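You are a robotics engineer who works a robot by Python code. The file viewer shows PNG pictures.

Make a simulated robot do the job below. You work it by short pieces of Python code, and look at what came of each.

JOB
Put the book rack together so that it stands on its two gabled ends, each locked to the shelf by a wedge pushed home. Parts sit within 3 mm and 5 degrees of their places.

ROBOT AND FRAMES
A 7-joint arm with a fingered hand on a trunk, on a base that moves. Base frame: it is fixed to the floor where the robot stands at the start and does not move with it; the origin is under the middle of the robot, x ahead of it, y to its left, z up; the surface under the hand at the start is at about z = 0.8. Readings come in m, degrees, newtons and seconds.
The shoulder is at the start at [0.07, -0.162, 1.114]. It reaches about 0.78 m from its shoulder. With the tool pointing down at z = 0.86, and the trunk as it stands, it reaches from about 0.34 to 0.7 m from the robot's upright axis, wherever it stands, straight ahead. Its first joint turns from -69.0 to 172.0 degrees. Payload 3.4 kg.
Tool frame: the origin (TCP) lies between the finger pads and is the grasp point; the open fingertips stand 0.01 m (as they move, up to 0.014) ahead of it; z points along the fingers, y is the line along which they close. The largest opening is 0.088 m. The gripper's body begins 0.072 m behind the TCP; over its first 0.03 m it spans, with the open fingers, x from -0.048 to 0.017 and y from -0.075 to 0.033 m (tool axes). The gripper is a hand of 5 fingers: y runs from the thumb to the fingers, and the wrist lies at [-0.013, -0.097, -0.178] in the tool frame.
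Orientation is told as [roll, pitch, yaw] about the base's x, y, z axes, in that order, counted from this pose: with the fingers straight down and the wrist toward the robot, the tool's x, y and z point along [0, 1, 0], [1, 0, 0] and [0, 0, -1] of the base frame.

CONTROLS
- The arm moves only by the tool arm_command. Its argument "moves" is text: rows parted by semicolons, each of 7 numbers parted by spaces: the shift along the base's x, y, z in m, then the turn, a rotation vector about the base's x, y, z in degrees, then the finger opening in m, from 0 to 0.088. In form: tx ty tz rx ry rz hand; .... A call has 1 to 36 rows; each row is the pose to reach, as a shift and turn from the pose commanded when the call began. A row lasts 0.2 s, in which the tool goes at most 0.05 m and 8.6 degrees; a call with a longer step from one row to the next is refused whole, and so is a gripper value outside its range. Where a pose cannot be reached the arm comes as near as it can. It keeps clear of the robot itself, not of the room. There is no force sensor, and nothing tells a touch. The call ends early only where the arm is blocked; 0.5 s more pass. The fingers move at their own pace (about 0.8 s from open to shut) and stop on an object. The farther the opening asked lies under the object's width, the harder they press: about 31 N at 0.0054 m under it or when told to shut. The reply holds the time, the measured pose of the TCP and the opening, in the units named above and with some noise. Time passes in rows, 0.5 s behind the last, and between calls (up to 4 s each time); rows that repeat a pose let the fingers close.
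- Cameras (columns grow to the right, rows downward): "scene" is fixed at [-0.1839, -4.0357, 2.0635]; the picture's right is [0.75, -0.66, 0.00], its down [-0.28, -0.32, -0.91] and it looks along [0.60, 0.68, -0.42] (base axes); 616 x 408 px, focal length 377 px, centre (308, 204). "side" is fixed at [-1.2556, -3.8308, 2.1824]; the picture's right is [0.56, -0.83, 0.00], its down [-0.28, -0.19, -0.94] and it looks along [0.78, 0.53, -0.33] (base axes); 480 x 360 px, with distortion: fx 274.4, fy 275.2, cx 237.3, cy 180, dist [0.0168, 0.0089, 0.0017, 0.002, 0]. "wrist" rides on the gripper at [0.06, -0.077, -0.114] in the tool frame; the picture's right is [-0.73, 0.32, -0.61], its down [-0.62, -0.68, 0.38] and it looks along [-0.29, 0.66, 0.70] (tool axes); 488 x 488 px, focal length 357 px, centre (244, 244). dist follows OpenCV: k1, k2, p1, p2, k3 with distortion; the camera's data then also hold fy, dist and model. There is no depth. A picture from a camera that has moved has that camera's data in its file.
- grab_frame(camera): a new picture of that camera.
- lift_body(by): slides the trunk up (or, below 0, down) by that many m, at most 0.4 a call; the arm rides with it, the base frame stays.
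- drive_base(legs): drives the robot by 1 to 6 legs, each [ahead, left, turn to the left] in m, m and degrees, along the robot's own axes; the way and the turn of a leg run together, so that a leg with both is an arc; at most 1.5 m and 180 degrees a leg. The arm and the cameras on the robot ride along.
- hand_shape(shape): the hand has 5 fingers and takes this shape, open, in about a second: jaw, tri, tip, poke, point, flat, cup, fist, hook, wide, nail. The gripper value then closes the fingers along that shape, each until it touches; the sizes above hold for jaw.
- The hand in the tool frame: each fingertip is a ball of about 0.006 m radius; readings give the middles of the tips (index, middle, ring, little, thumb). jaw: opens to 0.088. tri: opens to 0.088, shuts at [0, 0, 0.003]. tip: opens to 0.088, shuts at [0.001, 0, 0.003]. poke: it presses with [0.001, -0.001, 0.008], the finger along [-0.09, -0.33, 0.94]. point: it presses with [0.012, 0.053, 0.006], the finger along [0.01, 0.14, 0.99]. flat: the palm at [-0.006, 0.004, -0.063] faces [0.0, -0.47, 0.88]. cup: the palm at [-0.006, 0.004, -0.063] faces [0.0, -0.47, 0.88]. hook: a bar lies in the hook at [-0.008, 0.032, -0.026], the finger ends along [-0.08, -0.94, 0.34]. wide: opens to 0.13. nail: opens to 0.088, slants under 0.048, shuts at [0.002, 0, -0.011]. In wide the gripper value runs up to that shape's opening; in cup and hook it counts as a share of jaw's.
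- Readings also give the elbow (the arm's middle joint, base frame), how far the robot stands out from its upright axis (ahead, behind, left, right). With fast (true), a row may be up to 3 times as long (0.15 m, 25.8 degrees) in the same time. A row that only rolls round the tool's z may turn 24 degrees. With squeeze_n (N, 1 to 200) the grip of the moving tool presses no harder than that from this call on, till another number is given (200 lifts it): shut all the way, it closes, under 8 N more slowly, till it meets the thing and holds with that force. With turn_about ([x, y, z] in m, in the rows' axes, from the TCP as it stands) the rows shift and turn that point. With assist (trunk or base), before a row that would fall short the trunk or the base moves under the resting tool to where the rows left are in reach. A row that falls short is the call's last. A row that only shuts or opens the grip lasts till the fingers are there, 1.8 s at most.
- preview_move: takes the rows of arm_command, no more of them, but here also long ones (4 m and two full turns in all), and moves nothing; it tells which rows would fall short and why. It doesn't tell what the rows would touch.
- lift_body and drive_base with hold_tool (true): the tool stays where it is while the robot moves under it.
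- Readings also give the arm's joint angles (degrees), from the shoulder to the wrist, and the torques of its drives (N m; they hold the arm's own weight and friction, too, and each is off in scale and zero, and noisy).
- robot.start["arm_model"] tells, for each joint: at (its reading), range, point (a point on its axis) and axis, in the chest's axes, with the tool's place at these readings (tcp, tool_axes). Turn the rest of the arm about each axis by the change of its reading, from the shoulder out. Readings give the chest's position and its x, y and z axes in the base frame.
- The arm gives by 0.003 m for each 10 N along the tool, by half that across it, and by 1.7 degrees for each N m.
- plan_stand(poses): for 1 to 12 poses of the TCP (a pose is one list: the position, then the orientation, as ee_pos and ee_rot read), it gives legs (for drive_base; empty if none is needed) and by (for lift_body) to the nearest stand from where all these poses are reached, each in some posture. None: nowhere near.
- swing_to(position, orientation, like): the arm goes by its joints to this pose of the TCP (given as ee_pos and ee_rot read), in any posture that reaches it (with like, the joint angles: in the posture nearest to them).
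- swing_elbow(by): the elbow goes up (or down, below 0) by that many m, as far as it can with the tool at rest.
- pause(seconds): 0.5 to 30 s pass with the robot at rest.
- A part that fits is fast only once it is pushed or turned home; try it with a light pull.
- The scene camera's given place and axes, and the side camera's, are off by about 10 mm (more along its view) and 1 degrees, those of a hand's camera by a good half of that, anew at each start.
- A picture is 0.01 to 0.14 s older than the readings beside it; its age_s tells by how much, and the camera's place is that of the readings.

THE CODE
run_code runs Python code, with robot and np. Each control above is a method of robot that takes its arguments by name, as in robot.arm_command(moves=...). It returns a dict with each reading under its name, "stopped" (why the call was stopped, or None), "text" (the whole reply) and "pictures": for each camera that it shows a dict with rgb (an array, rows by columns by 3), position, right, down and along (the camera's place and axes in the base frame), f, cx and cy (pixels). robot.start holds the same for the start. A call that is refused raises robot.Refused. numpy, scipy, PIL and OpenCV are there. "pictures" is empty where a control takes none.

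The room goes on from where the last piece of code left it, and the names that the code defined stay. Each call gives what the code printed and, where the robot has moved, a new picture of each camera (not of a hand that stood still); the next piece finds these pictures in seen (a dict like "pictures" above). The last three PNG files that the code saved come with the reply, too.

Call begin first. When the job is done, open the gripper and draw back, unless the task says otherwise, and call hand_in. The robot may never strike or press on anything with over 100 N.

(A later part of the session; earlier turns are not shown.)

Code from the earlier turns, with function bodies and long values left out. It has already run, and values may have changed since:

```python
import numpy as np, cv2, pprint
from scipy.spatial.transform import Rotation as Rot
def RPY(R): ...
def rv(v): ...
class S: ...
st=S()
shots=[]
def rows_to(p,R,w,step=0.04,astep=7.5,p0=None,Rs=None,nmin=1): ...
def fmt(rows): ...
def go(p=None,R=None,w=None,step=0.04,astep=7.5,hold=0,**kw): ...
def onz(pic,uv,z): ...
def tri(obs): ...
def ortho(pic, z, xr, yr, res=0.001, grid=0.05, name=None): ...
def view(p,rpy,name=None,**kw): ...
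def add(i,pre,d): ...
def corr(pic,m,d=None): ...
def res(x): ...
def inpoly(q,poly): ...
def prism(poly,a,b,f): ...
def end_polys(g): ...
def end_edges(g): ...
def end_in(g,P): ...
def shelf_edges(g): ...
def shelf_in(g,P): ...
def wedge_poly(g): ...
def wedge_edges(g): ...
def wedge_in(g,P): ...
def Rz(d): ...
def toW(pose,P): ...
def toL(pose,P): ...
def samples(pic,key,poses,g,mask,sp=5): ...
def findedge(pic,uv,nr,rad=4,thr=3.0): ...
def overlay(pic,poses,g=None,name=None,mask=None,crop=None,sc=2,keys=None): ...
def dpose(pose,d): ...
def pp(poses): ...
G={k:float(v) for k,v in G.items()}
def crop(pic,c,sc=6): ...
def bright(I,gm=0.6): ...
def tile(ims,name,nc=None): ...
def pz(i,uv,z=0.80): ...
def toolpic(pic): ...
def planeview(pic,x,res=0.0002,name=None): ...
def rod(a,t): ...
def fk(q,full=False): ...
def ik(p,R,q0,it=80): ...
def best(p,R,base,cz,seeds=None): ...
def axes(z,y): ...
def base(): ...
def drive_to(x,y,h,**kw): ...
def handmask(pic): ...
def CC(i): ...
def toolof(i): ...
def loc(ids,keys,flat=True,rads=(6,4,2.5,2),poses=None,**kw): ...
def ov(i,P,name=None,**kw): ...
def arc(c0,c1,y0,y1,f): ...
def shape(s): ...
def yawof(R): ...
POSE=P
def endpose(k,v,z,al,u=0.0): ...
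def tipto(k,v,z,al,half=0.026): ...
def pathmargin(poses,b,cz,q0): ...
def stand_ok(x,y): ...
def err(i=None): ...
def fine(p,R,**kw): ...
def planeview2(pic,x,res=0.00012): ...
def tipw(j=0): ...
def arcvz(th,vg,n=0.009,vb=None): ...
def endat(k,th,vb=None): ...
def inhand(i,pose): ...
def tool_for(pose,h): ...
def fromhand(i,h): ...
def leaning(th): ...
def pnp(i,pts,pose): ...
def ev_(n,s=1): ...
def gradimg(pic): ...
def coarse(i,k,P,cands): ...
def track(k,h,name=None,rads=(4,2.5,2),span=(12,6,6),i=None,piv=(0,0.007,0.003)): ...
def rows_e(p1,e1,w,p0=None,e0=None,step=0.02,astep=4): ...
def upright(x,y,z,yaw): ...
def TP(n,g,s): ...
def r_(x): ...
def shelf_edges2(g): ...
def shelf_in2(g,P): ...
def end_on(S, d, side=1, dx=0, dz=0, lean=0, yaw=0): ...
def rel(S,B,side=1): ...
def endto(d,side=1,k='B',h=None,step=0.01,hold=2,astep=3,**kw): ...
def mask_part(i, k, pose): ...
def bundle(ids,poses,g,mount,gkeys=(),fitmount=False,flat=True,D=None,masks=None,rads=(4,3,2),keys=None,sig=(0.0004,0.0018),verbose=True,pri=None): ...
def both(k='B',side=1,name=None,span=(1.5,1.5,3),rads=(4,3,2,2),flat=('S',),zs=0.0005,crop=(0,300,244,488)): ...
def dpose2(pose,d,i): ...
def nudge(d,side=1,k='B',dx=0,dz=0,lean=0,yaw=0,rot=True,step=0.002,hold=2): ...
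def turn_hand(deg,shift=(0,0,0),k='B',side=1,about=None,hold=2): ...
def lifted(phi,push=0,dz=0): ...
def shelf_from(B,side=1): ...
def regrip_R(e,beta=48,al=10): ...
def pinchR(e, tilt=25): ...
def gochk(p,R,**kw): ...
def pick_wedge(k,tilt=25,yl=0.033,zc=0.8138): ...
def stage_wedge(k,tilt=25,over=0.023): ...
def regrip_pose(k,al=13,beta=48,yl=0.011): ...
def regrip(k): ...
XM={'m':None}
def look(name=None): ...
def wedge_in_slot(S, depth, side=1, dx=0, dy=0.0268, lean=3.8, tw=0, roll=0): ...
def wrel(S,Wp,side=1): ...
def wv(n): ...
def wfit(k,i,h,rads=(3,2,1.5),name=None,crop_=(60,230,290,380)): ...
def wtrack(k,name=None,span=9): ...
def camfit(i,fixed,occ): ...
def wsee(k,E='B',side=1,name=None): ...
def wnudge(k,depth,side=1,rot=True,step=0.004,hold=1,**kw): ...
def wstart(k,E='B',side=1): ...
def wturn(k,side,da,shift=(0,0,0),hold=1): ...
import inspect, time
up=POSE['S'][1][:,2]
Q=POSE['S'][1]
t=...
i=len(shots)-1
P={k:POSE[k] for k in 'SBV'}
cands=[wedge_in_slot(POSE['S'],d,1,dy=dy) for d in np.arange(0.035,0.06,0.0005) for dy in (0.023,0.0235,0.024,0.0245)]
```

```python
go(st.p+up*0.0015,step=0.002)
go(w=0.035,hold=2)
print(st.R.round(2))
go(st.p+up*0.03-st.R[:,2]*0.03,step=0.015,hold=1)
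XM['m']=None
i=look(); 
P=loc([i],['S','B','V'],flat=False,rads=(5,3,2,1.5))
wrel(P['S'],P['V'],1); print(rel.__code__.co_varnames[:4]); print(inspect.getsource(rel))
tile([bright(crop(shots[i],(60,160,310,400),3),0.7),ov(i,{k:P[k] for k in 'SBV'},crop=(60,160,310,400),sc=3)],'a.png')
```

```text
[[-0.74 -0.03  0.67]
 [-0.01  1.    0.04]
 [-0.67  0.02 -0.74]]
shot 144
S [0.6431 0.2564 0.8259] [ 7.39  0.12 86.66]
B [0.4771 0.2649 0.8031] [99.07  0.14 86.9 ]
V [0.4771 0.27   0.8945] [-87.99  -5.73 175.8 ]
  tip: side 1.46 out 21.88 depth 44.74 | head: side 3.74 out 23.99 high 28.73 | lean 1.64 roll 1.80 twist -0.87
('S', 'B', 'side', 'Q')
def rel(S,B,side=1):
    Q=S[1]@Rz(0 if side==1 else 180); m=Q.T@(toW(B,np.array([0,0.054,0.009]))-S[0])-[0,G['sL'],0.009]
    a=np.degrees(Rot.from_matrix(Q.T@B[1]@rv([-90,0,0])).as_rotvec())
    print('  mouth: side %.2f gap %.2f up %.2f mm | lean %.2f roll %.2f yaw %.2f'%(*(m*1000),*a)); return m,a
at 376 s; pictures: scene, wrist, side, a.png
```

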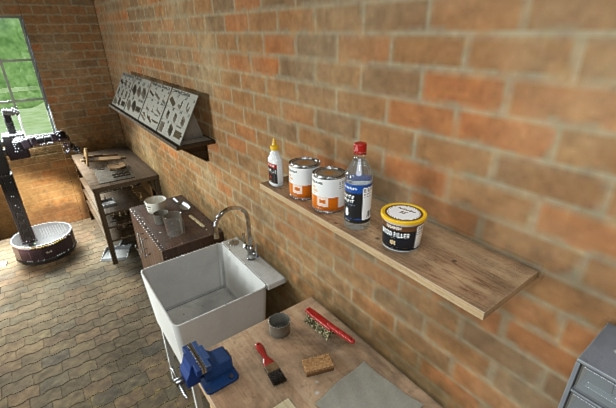

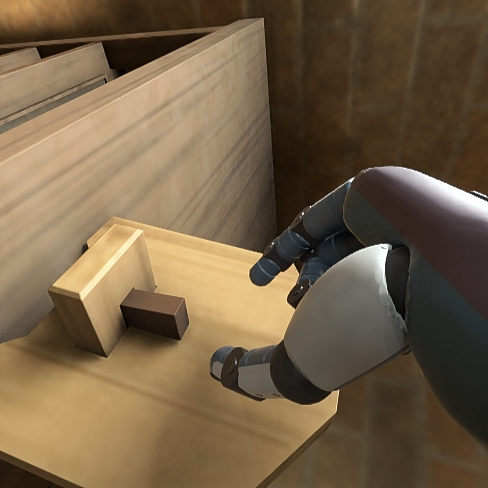

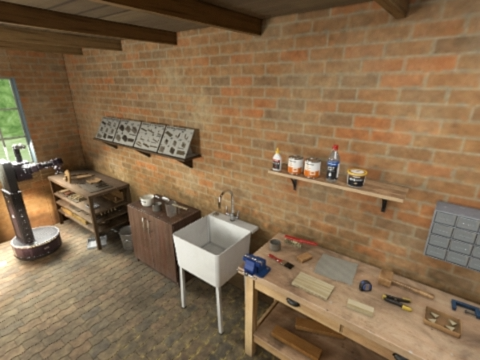

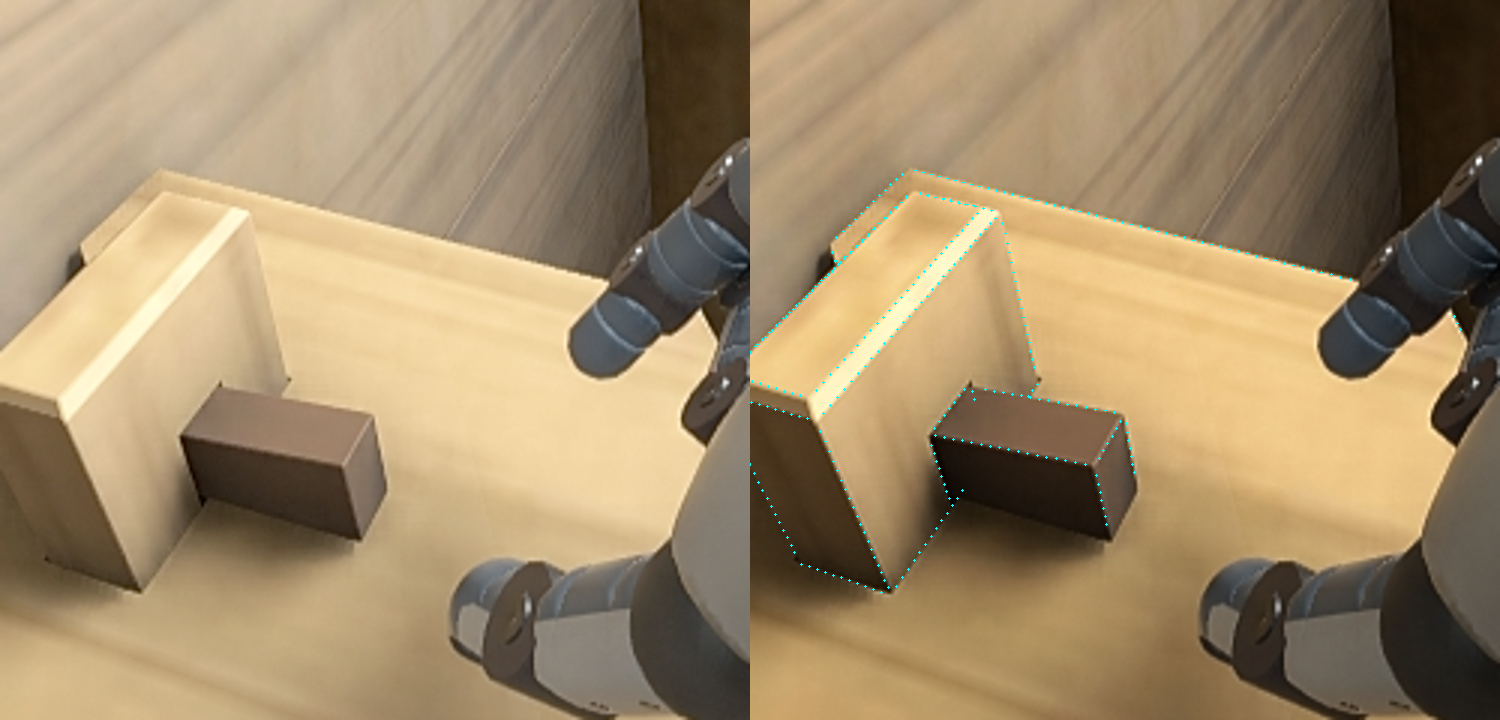

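```python
def joint_pri(E,k,side,w=1.0):
    def pri(P,g,m):
        S=P['S']; Q=S[1]@Rz(0 if side==1 else 180); r=[]
        mm=Q.T@(toW(P[E],np.array([0,0.054,0.009]))-S[0])-[0,G['sL'],0.009]; a=Rot.from_matrix(Q.T@P[E][1]@rv([-90,0,0])).as_rotvec()
        r+=[(mm-[0,0.0003,0])/[0.0004,0.0008,0.0004],a/[0.015,0.008,0.008]]
        if k:
            c=Q.T@(toW(P[k],np.array([0,0.035,0]))-S[0])-[0,G['sL'],G['sT']]; a=Rot.from_matrix(Q.T@P[k][1]@np.array([[0,1,0],[0,0,-1],[-1,0,0]])).as_rotvec()
            r+=[(c[:2]-[0,0.0262])/[0.0003,0.0005],(a-[-np.radians(3.8),0,0])/[0.012,0.012,0.012]]
        return np.concatenate(r)*w
    return pri
i0=i
go(st.p+[-0.05,0,0.04],step=0.03)
shape('poke')
def pressR(side,th=32):
    Q=POSE['S'][1]@Rz(0 if side==1 else 180); o=Q[:,1]; u=Q[:,2]
    z=-u*np.cos(np.radians(th))-o*np.sin(np.radians(th)); y=-o*np.cos(np.radians(th))+u*np.sin(np.radians(th))
    return np.c_[np.cross(y,z),y,z]
POKE=np.array([0.001,-0.001,0.008])
Rp=pressR(1); print(RPY(Rp))
head=P['V'][0]; 
pp_=head+up*0.04-0.02*Q[:,1]*-1-Rp@POKE
print(robot.preview_move(moves=fmt(rows_to(pp_,Rp,st.w,step=0.06,astep=10)))['text'])
print(st.last['text'])
```

```text
[  0.0758 -24.8424  -3.2314]
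every row is in reach
fingertips at the last pose, as now bent (base frame): [[0.467, 0.27, 0.944], [0.442, 0.264, 0.976], [0.436, 0.25, 0.981], [0.432, 0.238, 0.984], [0.449, 0.279, 0.975]]
time: 379.0
ee_pos: [0.4031, 0.2655, 0.9757]
ee_rot: [-42.4, -1.2, 92.0]
width: 0.0
shape: poke
fingertips: [[0.0012, 0.0065, 0.0045], [-0.0078, -0.0032, -0.0349], [-0.0214, -0.0063, -0.0421], [-0.0339, -0.0064, -0.046], [0.0093, 0.0026, -0.0317]]
joint angles: [104.1, 19.5, -118.6, 116.4, 25.8, -37.0, 33.2]
joint torques: [13.05, 0.63, 5.41, -0.82, -0.38, -0.1, 0.01]
elbow: [0.2811, -0.072, 1.2342]
trunk travel left (down, up): [-0.661, 0.279]
robot x, y, heading: [-0.0814, 0.1712, 0.0]
stands out: [0.504, 0.261, 0.261, 0.308]
chest position: [-0.0834, 0.1686, 1.1732]
chest axes: [[1.0, -0.0004, -0.0009], [0.0004, 1.0, 0.001], [0.0009, -0.001, 1.0]]
at 379 s; pictures: scene, wrist, side
```

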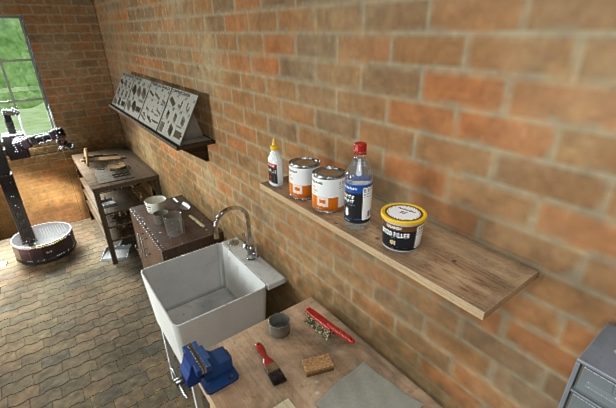

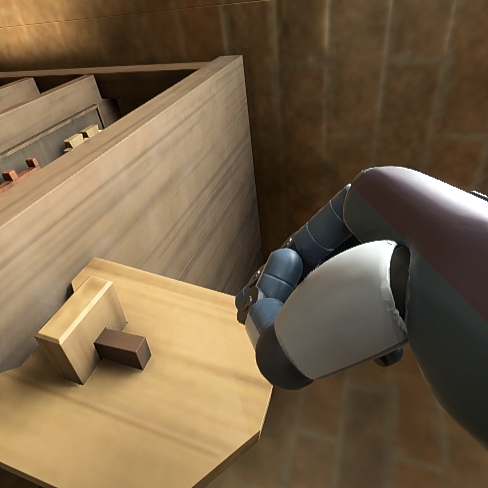

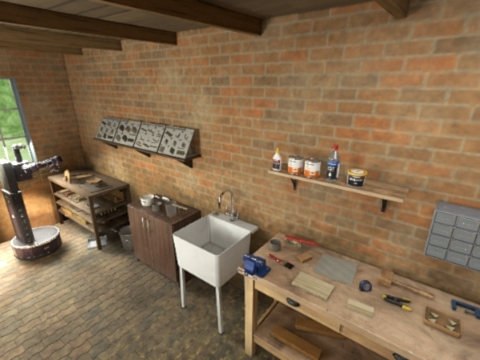

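```python
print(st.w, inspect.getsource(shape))
gochk(np.array([0.40,0.265,0.98]),Rp,step=0.03)
print(st.last['fingertips'], st.last['width'])
tipc=np.array(st.last['fingertips'][0])
gochk(head+up*0.03+Q[:,1]*0.012-Rp@tipc,Rp,step=0.02,hold=1)
i=look()
P=loc([i0,i],['S','B','V'],flat=False,rads=(6,4,2.5,1.5),poses={**POSE,**{k:P[k] for k in 'SBV'}},pri=joint_pri('B','V',1))
rel(P['S'],P['B'],1); wrel(P['S'],P['V'],1); print(bundle.rms)
print(st.last['text'])
tile([bright(shots[i]['rgb'],0.7) if False else bright(crop(shots[i],(60,160,360,440),2.5),0.7),ov(i,{k:P[k] for k in 'SBV'},crop=(60,160,360,440),sc=2.5)],'a.png')
```

```text
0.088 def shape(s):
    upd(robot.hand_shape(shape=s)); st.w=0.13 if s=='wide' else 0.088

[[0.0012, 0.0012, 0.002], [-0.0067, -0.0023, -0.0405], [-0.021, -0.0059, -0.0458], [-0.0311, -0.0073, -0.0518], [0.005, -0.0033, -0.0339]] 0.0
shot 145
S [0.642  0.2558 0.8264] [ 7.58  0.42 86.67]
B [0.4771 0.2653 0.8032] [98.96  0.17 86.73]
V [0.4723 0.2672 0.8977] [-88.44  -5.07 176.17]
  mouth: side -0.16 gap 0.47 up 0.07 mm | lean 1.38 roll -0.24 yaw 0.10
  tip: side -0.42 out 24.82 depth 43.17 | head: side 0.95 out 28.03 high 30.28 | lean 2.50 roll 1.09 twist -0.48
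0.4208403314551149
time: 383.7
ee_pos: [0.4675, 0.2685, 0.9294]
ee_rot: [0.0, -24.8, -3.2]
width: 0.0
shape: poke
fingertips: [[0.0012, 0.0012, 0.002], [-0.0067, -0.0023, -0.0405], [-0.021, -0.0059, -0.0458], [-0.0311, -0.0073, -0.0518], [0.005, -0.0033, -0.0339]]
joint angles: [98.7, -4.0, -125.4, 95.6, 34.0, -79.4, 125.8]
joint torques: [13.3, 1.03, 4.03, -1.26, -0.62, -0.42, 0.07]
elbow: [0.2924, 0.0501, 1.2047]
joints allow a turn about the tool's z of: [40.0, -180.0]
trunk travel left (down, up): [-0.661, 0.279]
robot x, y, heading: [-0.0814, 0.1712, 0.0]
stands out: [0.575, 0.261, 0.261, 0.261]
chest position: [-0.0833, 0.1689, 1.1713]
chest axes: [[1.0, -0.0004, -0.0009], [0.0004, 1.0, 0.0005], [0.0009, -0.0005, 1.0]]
at 384 s; pictures: scene, wrist, side, a.png
```

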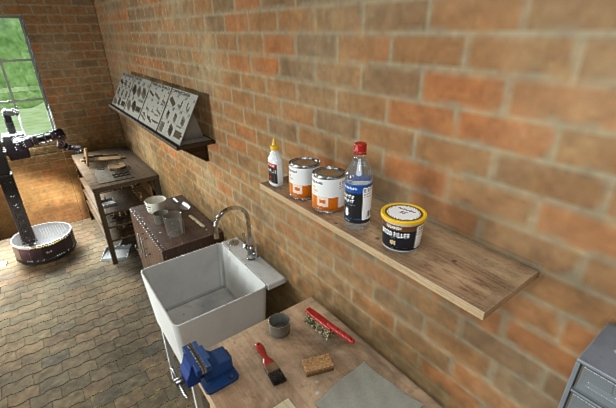

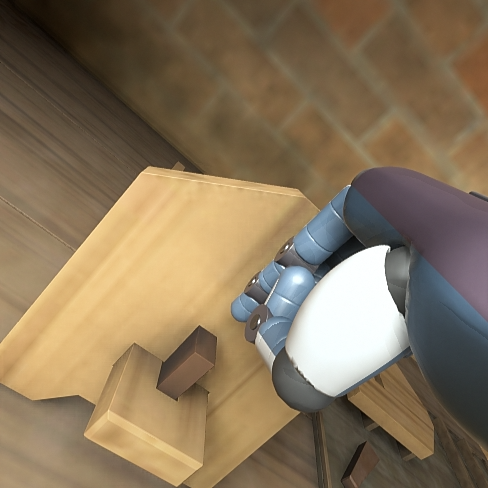

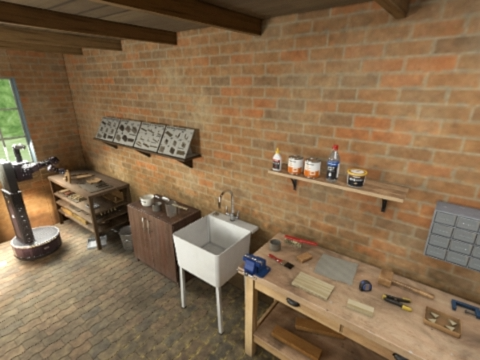

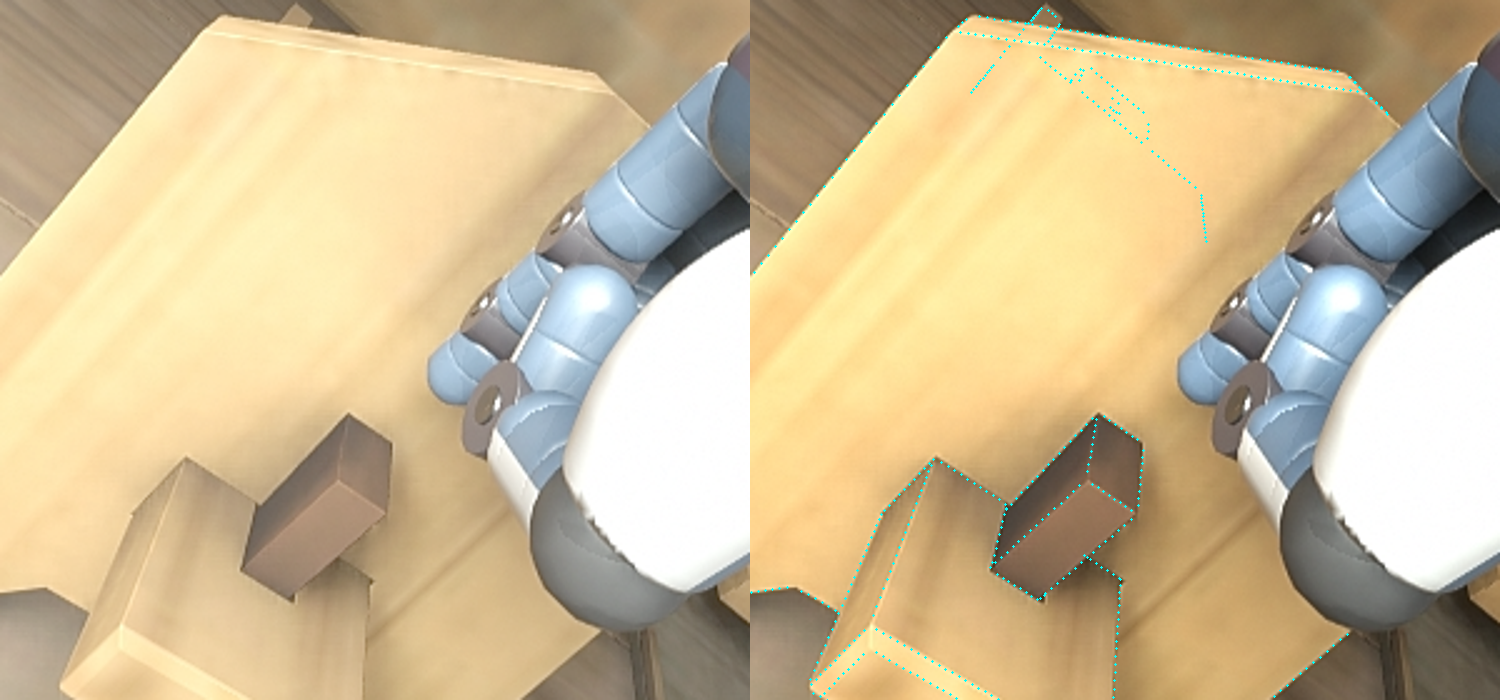

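```python
POSE.update({k:P[k] for k in 'SBV'}); Q=POSE['S'][1]; up=Q[:,2]; head=POSE['V'][0]
def pstat(k='V',E='B',side=1,name=None):
    i=look()
    import io,contextlib
    with contextlib.redirect_stdout(io.StringIO()):
        P={q:POSE[q] for q in ('S',E,k)}; u=POSE['S'][1][:,2]
        P[k],s=coarse(i,k,P,[(P[k][0]-u*d,P[k][1]) for d in np.arange(-0.002,0.008,0.0005)])
        P=loc([i],['S',E,k],flat=False,rads=(4,2.5,1.5),poses={**POSE,**P},pri=joint_pri(E,k,side))
    POSE.update({q:P[q] for q in ('S',E,k)})
    rel(P['S'],P[E],side); wrel(P['S'],P[k],side)
    p,Rt=toolof(i); tip=p+Rt@np.array(st.last['fingertips'][0])
    print('   tilt %.2f'%np.degrees(np.arcsin(P['S'][1][2,1])),'tip in head',(toL(P[k],tip)*1e3).round(1),'err',(err()[0]*1e3).round(1),'T',st.last['joint torques'][:4],'finger',st.last['fingertips'][0])
    if name: tile([bright(crop(shots[i],(60,200,320,470),2.7),0.8),ov(i,{q:P[q] for q in ('S',E,k)},crop=(60,200,320,470),sc=2.7)],name)
    return P
go(head+up*0.012+Q[:,1]*0.001-Rp@tipc,Rp,step=0.01,hold=1)
fine(head+up*0.008+Q[:,1]*0.001-Rp@tipc,Rp,step=0.004,hold=1)
pstat()
for n in range(2):
    go(st.p-up*0.004,step=0.002,hold=1); pstat(name='a.png')
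```

```text
shot 146
  mouth: side 0.16 gap 0.76 up 0.75 mm | lean 1.67 roll -0.13 yaw -0.03
  tip: side -0.42 out 23.68 depth 42.76 | head: side 0.71 out 27.61 high 30.66 | lean 3.05 roll 0.92 twist 0.10
   tilt 7.84 tip in head [  1.9 -10.   -1.2] err [-0.7 -0.1  1.8] T [14.05, 0.45, 4.52, -1.91] finger [0.0012, 0.0012, 0.002]
shot 147
  mouth: side 0.24 gap 0.88 up 0.62 mm | lean 1.89 roll -0.18 yaw -0.01
  tip: side -0.40 out 23.54 depth 42.63 | head: side 0.76 out 27.75 high 30.78 | lean 3.27 roll 0.94 twist 0.05
   tilt 7.72 tip in head [ 2.5 -5.4 -1.7] err [-0.4  0.6  1.5] T [13.3, 1.08, 3.95, -1.7] finger [0.0012, 0.0012, 0.002]
shot 148
  mouth: side 0.06 gap 0.98 up 0.60 mm | lean 2.08 roll -0.21 yaw 0.26
  tip: side -0.55 out 23.72 depth 45.78 | head: side 0.56 out 27.95 high 27.62 | lean 3.29 roll 0.90 twist -0.04
   tilt 7.38 tip in head [ 2.9 -3.1 -3. ] err [-0.9 -1.1  1.4] T [12.85, 1.21, 3.83, -1.53] finger [0.0025, -0.0003, 0.0027]
at 388 s; pictures: scene, wrist, side, a.png
```

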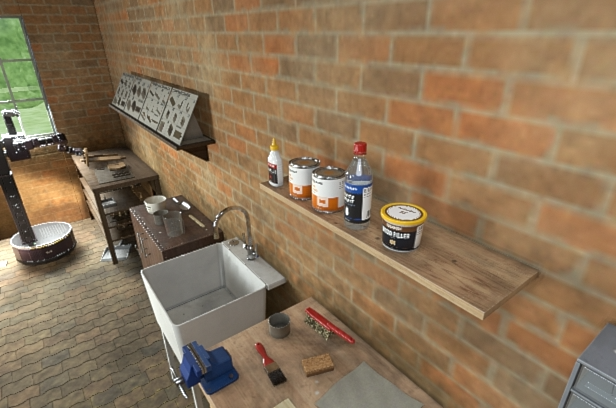

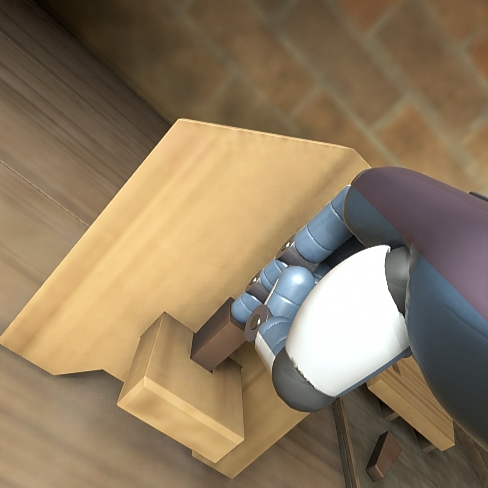

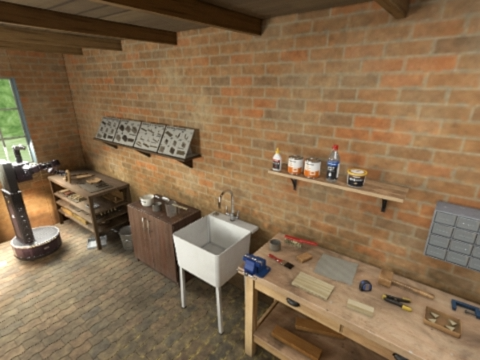

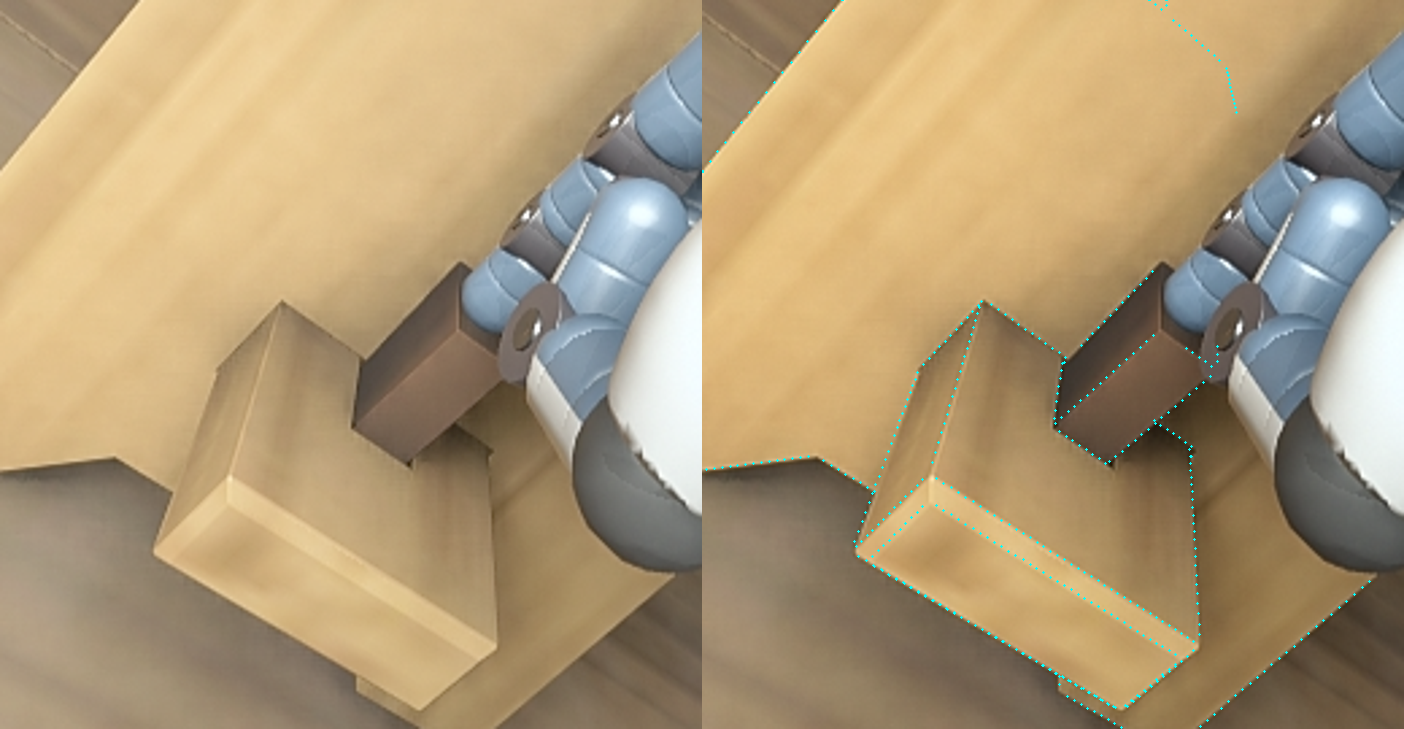

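```python
Rw=POSE['V'][1]
go(st.p+Rw@[-0.002,0,0.0025]-up*0.002,step=0.002,hold=1); pstat()
for n in range(2):
    go(st.p-up*0.003,step=0.002,hold=1); pstat(name='a.png')
```

```text
shot 149
  mouth: side 0.15 gap 0.87 up 0.72 mm | lean 1.72 roll -0.11 yaw -0.14
  tip: side -0.27 out 23.13 depth 49.70 | head: side 0.64 out 27.84 high 23.68 | lean 3.66 roll 0.74 twist -0.14
   tilt 7.25 tip in head [ 3.5 -7.3 -1.9] err [-3.6  2.   3.3] T [12.41, 2.94, 2.56, -2.3] finger [0.0016, 0.0005, 0.0025]
shot 150
  mouth: side 0.14 gap 0.94 up 0.78 mm | lean 1.68 roll -0.11 yaw -0.09
  tip: side -0.31 out 23.65 depth 45.90 | head: side 0.57 out 27.87 high 27.51 | lean 3.28 roll 0.73 twist 0.02
   tilt 7.22 tip in head [ 3.4 -3.3 -1. ] err [-1.9  0.6  5.2] T [10.5, 1.08, 2.24, -1.51] finger [0.0016, 0.0005, 0.0025]
shot 151
  mouth: side 0.12 gap 0.96 up 0.81 mm | lean 1.54 roll -0.12 yaw -0.12
  tip: side -0.38 out 23.66 depth 46.21 | head: side 0.58 out 27.86 high 27.20 | lean 3.26 roll 0.78 twist 0.02
   tilt 7.17 tip in head [ 3.7 -3.2 -1.2] err [-2.3  0.2  8.6] T [7.99, 1.87, 0.98, -0.44] finger [0.0016, 0.0005, 0.0025]
at 391 s; pictures: scene, wrist, side, a.png
```

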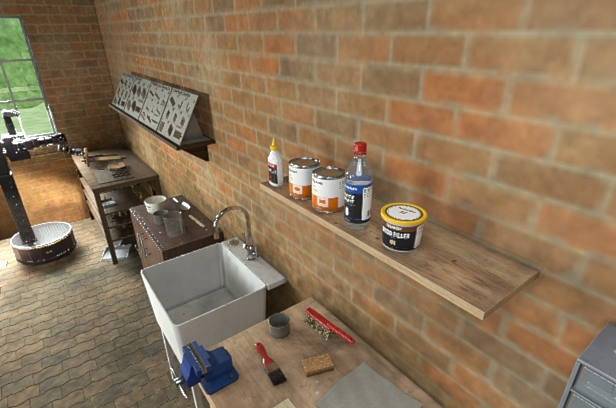

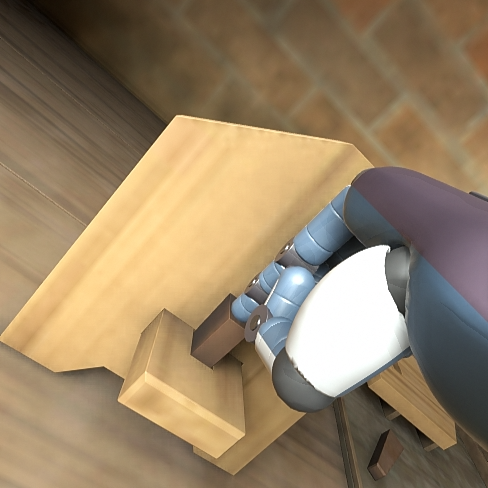

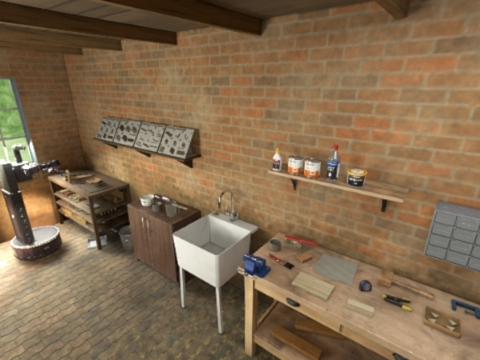

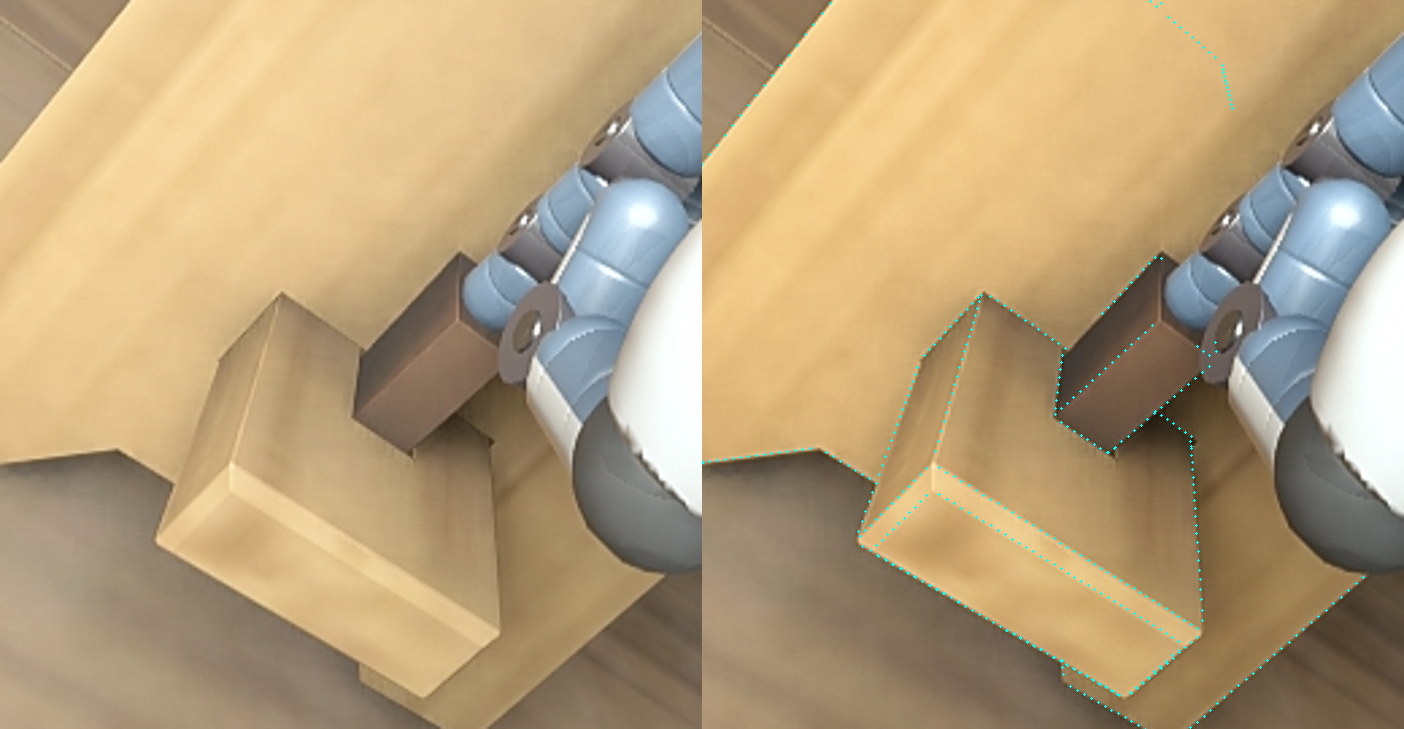

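```python
for n in range(3):
    go(st.p-up*0.003+Q[:,1]*-0.0005,step=0.002,hold=1); P=pstat(name='a.png')
    if np.degrees(np.arcsin(P['S'][1][2,1]))<6.0: break
```

```text
shot 152
  mouth: side 0.14 gap 0.97 up 0.84 mm | lean 1.49 roll -0.10 yaw -0.11
  tip: side -0.42 out 23.68 depth 46.32 | head: side 0.61 out 27.88 high 27.09 | lean 3.26 roll 0.84 twist 0.05
   tilt 7.13 tip in head [ 3.6 -3.2 -1.2] err [-2.5  0.3 11.5] T [5.2, 1.29, -0.24, 0.17] finger [0.0016, 0.0005, 0.0025]
shot 153
  mouth: side 0.23 gap 0.90 up 0.58 mm | lean 1.84 roll -0.15 yaw -0.03
  tip: side -0.22 out 23.76 depth 52.91 | head: side 0.51 out 28.11 high 20.50 | lean 3.38 roll 0.61 twist 0.38
   tilt 7.59 tip in head [ 3.   0.2 -1.2] err [-1.2 -0.2  3.9] T [10.18, 0.63, 2.31, -1.34] finger [0.0019, 0.0, 0.0025]
shot 154
  mouth: side 0.21 gap 0.58 up 0.71 mm | lean 0.46 roll -0.27 yaw -0.11
  tip: side -1.10 out 24.43 depth 57.52 | head: side 0.52 out 28.19 high 15.91 | lean 2.92 roll 1.30 twist 0.01
   tilt 7.00 tip in head [ 3.4 -4.4 -1.6] err [-3.5  0.5  6.9] T [9.11, 1.07, 1.63, -1.59] finger [0.0027, 0.0012, 0.0023]
at 394 s; pictures: scene, wrist, side, a.png
```

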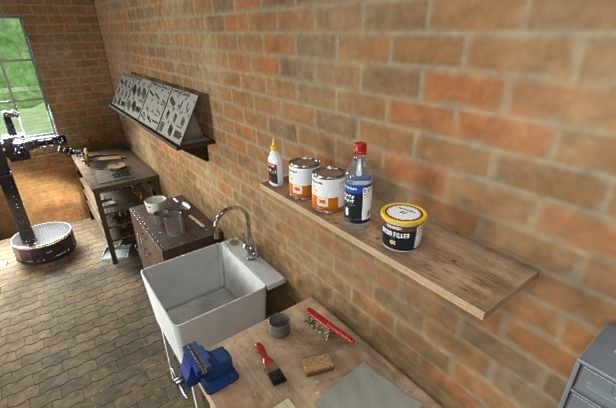

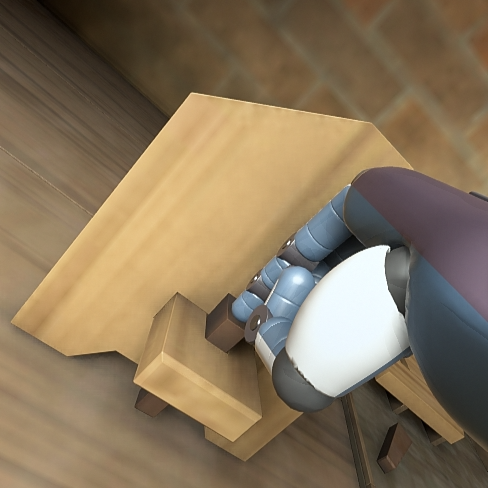

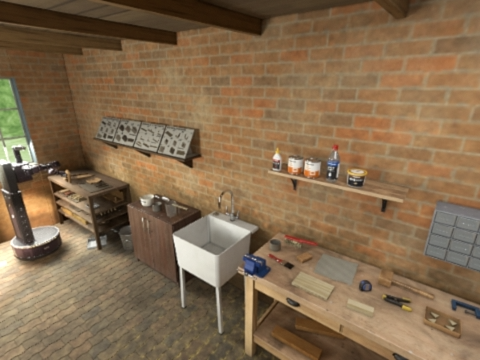

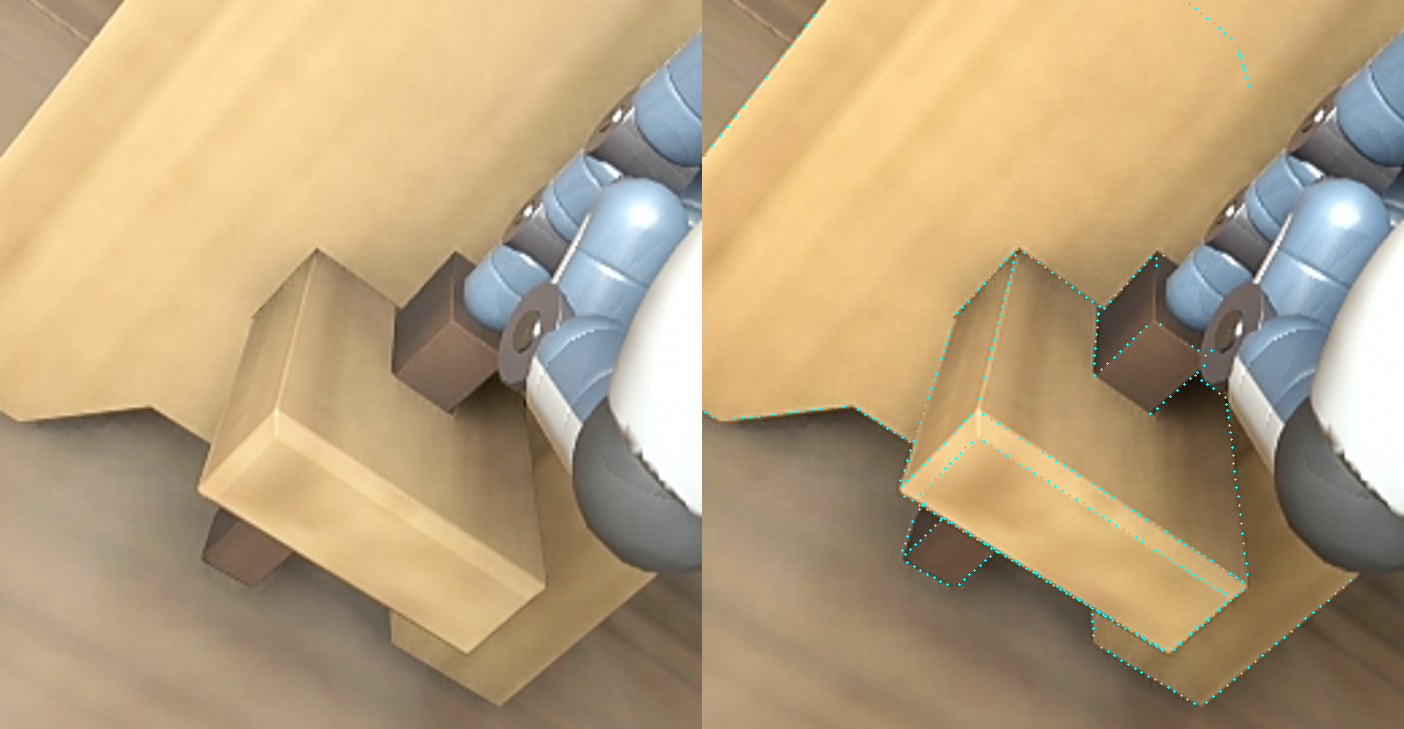

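```python
for n in range(3):
    go(st.p-up*0.003+Q[:,1]*-0.0005,step=0.002,hold=1); P=pstat(name='a.png')
    if np.degrees(np.arcsin(P['S'][1][2,1]))<6.0: break
```

```text
shot 155
  mouth: side 0.16 gap 0.57 up 0.76 mm | lean 0.43 roll -0.20 yaw -0.17
  tip: side -1.04 out 24.38 depth 57.54 | head: side 0.52 out 28.16 high 15.89 | lean 2.94 roll 1.25 twist 0.01
   tilt 7.04 tip in head [ 4.8 -4.3 -2.1] err [-3.6  0.9 10.6] T [6.87, 1.52, 0.87, -1.32] finger [0.0032, -0.0006, 0.0017]
shot 156
  mouth: side 0.18 gap 0.59 up 0.77 mm | lean 0.36 roll -0.19 yaw -0.13
  tip: side -1.11 out 24.31 depth 57.58 | head: side 0.52 out 28.21 high 15.84 | lean 3.03 roll 1.31 twist -0.10
   tilt 7.15 tip in head [ 5.  -3.2 -2.5] err [-3.4  2.2 13.5] T [3.05, 1.16, -1.18, 0.03] finger [0.0024, -0.0012, 0.0026]
shot 157
  mouth: side 0.26 gap 0.64 up 0.74 mm | lean 0.49 roll -0.24 yaw -0.11
  tip: side -1.18 out 24.12 depth 57.88 | head: side 0.60 out 28.32 high 15.51 | lean 3.27 roll 1.42 twist -0.11
   tilt 7.06 tip in head [ 5.6 -3.1 -2.5] err [-3.   2.2 15.6] T [1.69, 1.56, -2.17, 0.0] finger [0.0024, -0.0012, 0.0026]
at 398 s; pictures: scene, wrist, side, a.png
```

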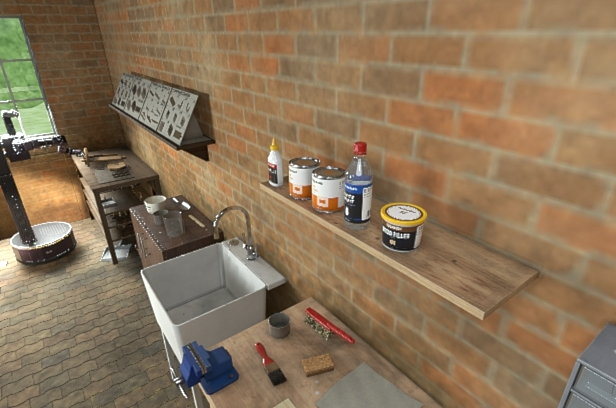

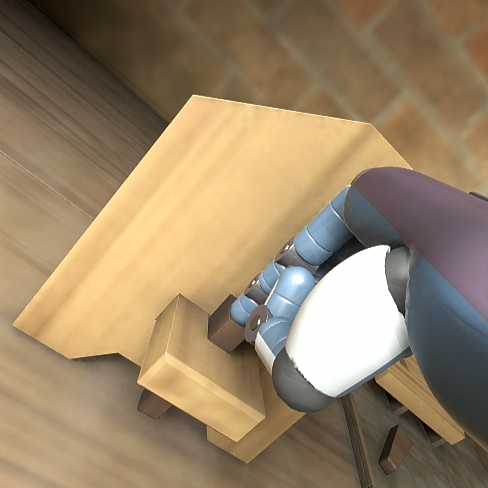

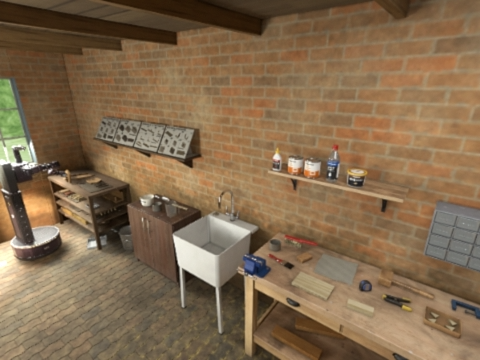

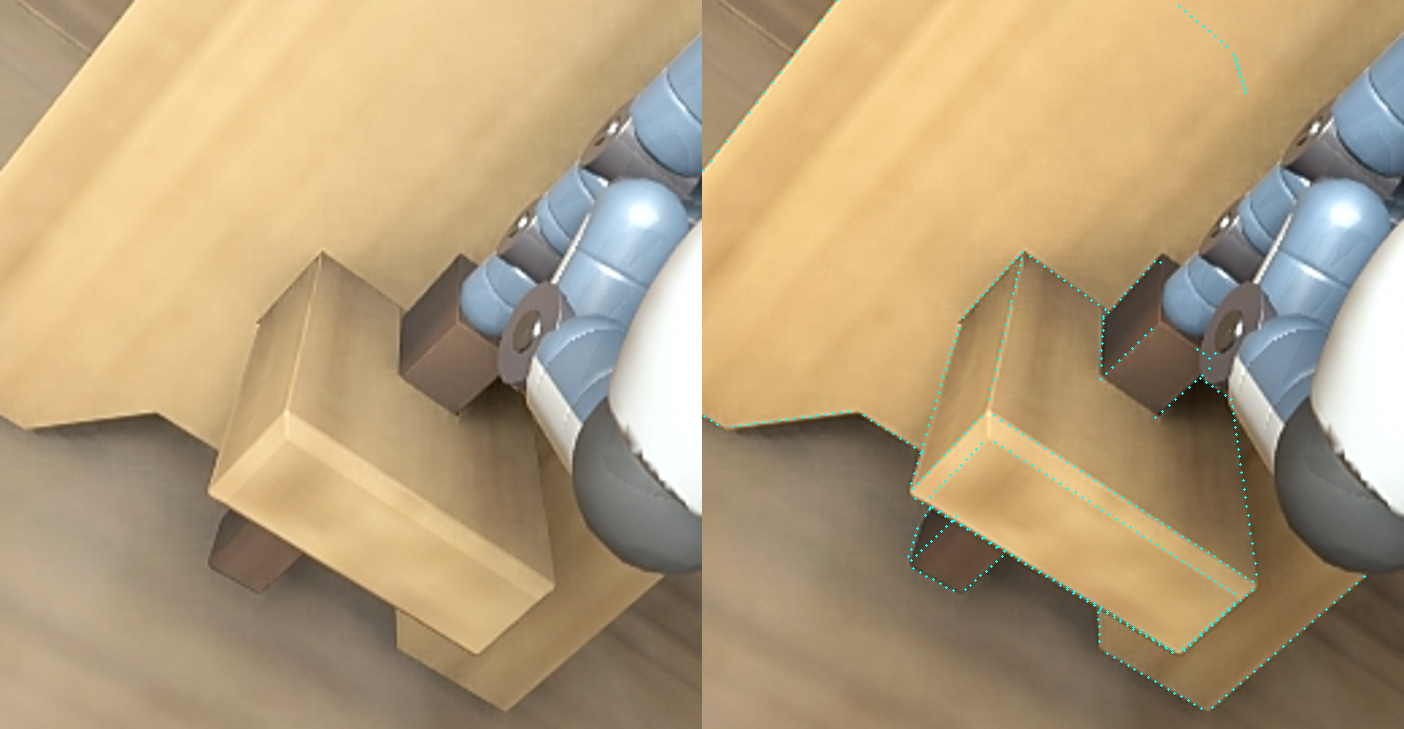

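```python
go(st.p+up*0.02,step=0.005,hold=0)
go(st.p+up*0.02+Q[:,1]*0.02,step=0.02,hold=1)
P=pstat(name='a.png')
```

```text
shot 158
  mouth: side 0.49 gap -0.24 up 0.10 mm | lean 2.13 roll -0.56 yaw 0.41
  tip: side -0.81 out 24.06 depth 56.02 | head: side 1.34 out 27.33 high 17.41 | lean 2.54 roll 1.71 twist -0.05
   tilt 4.21 tip in head [ 19.2 -28.3  -0.6] err [ 0.4  0.6 -0. ] T [14.17, 0.61, 4.64, -0.64] finger [0.0015, 0.0001, 0.0026]
at 400 s; pictures: scene, wrist, side, a.png
```

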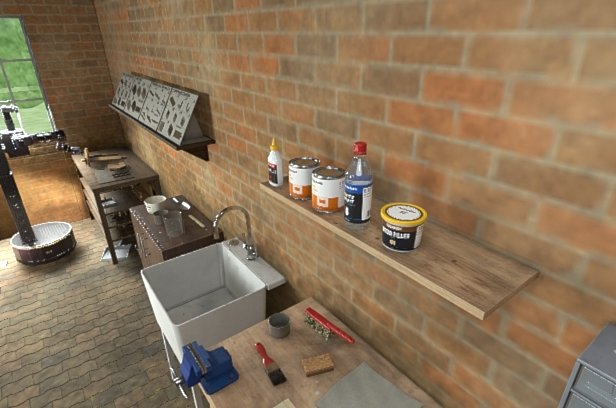

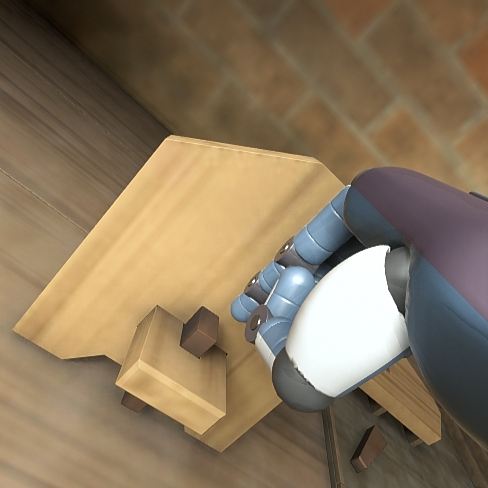

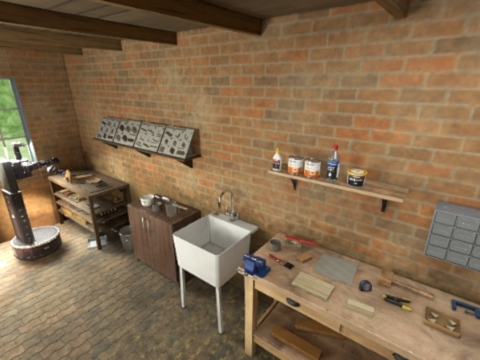

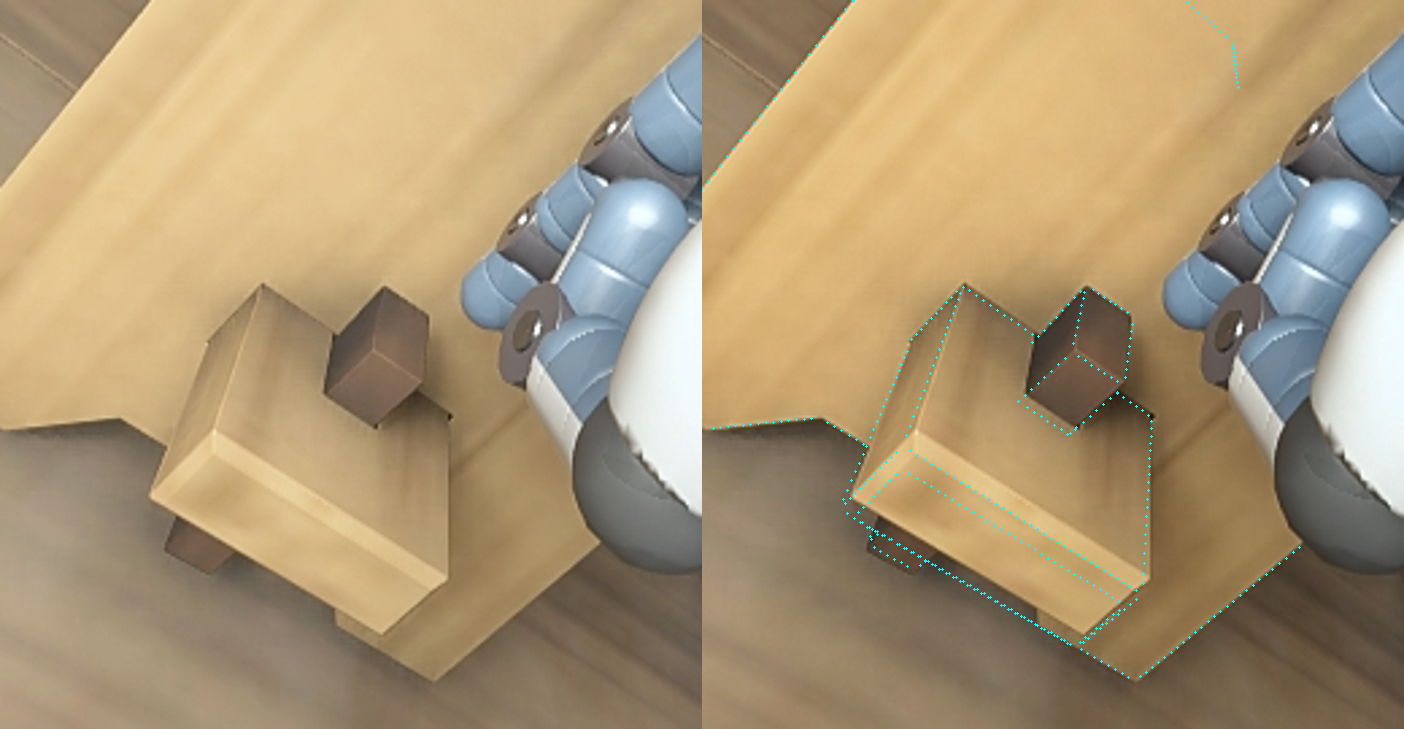

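```python
def asm(S,parts='BV',dV=0.0577,dW=0.0577):
    P={'S':S}
    for k in parts:
        side=1 if k in 'BV' else -1; Q=S[1]@Rz(0 if side==1 else 180)
        if k in 'AB':
            R=Q@rv([90,0,0]); P[k]=(S[0]+Q@[0,G['sL']+0.0002,0.009]-R@[0,0.054,0.009],R)
        else: P[k]=wedge_in_slot(S,dV if k=='V' else dW,side,dy=0.0235)
    return P
def rigid_pri(parts,table=False,**kw):
    def pri(P,g,m):
        N=asm(P['S'],parts,**kw); r=[]
        for k in parts: r+=[(P[k][0]-N[k][0])/0.0003,Rot.from_matrix(P[k][1]@N[k][1].T).as_rotvec()/0.003]
        if table: r.append(np.array([P['S'][1][2,0]/0.001,(toW(N['B'],np.array([0,0,0.009]))[2]-0.8012)/0.001]))
        return np.concatenate(r)
    return pri
def locasm(ids,S,parts='BV',rads=(6,4,2.5,2),table=False,name=None):
    P=loc(ids,['S']+list(parts),flat=False,rads=rads,poses=asm(S,parts),pri=rigid_pri(parts,table))
    print('rms %.2f n %d'%(bundle.rms,bundle.n))
    if name: ov(ids[-1],P,name)
    return P
S0=(np.array([0.642,0.2558,0.8264]),RR0:=Rot.from_euler('xyz',[7.2,0,86.7],degrees=True).as_matrix())
i1=len(shots)-1
gochk(np.array([0.40,0.24,1.03]),[0,-20,0],step=0.03,hold=2)
i=look()
P=locasm([i1,i],S0,table=True,name='a.png'); rel(P['S'],P['B'],1); wrel(P['S'],P['V'],1)
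POSE.update(P)
```

```text
shot 159
S [0.6501 0.2554 0.8266] [ 7.09  0.02 87.28]
B [0.4871 0.2631 0.8021] [97.22  0.06 87.17]
V [0.4776 0.2643 0.8819] [-89.94  -3.26 177.26]
rms 0.51 n 831
  mouth: side -0.06 gap -0.27 up 0.54 mm | lean 0.13 roll 0.03 yaw -0.12
  tip: side 0.59 out 23.25 depth 57.75 | head: side 0.65 out 28.16 high 15.59 | lean 3.83 roll 0.04 twist -0.03
at 402 s; pictures: scene, wrist, side, a.png
```

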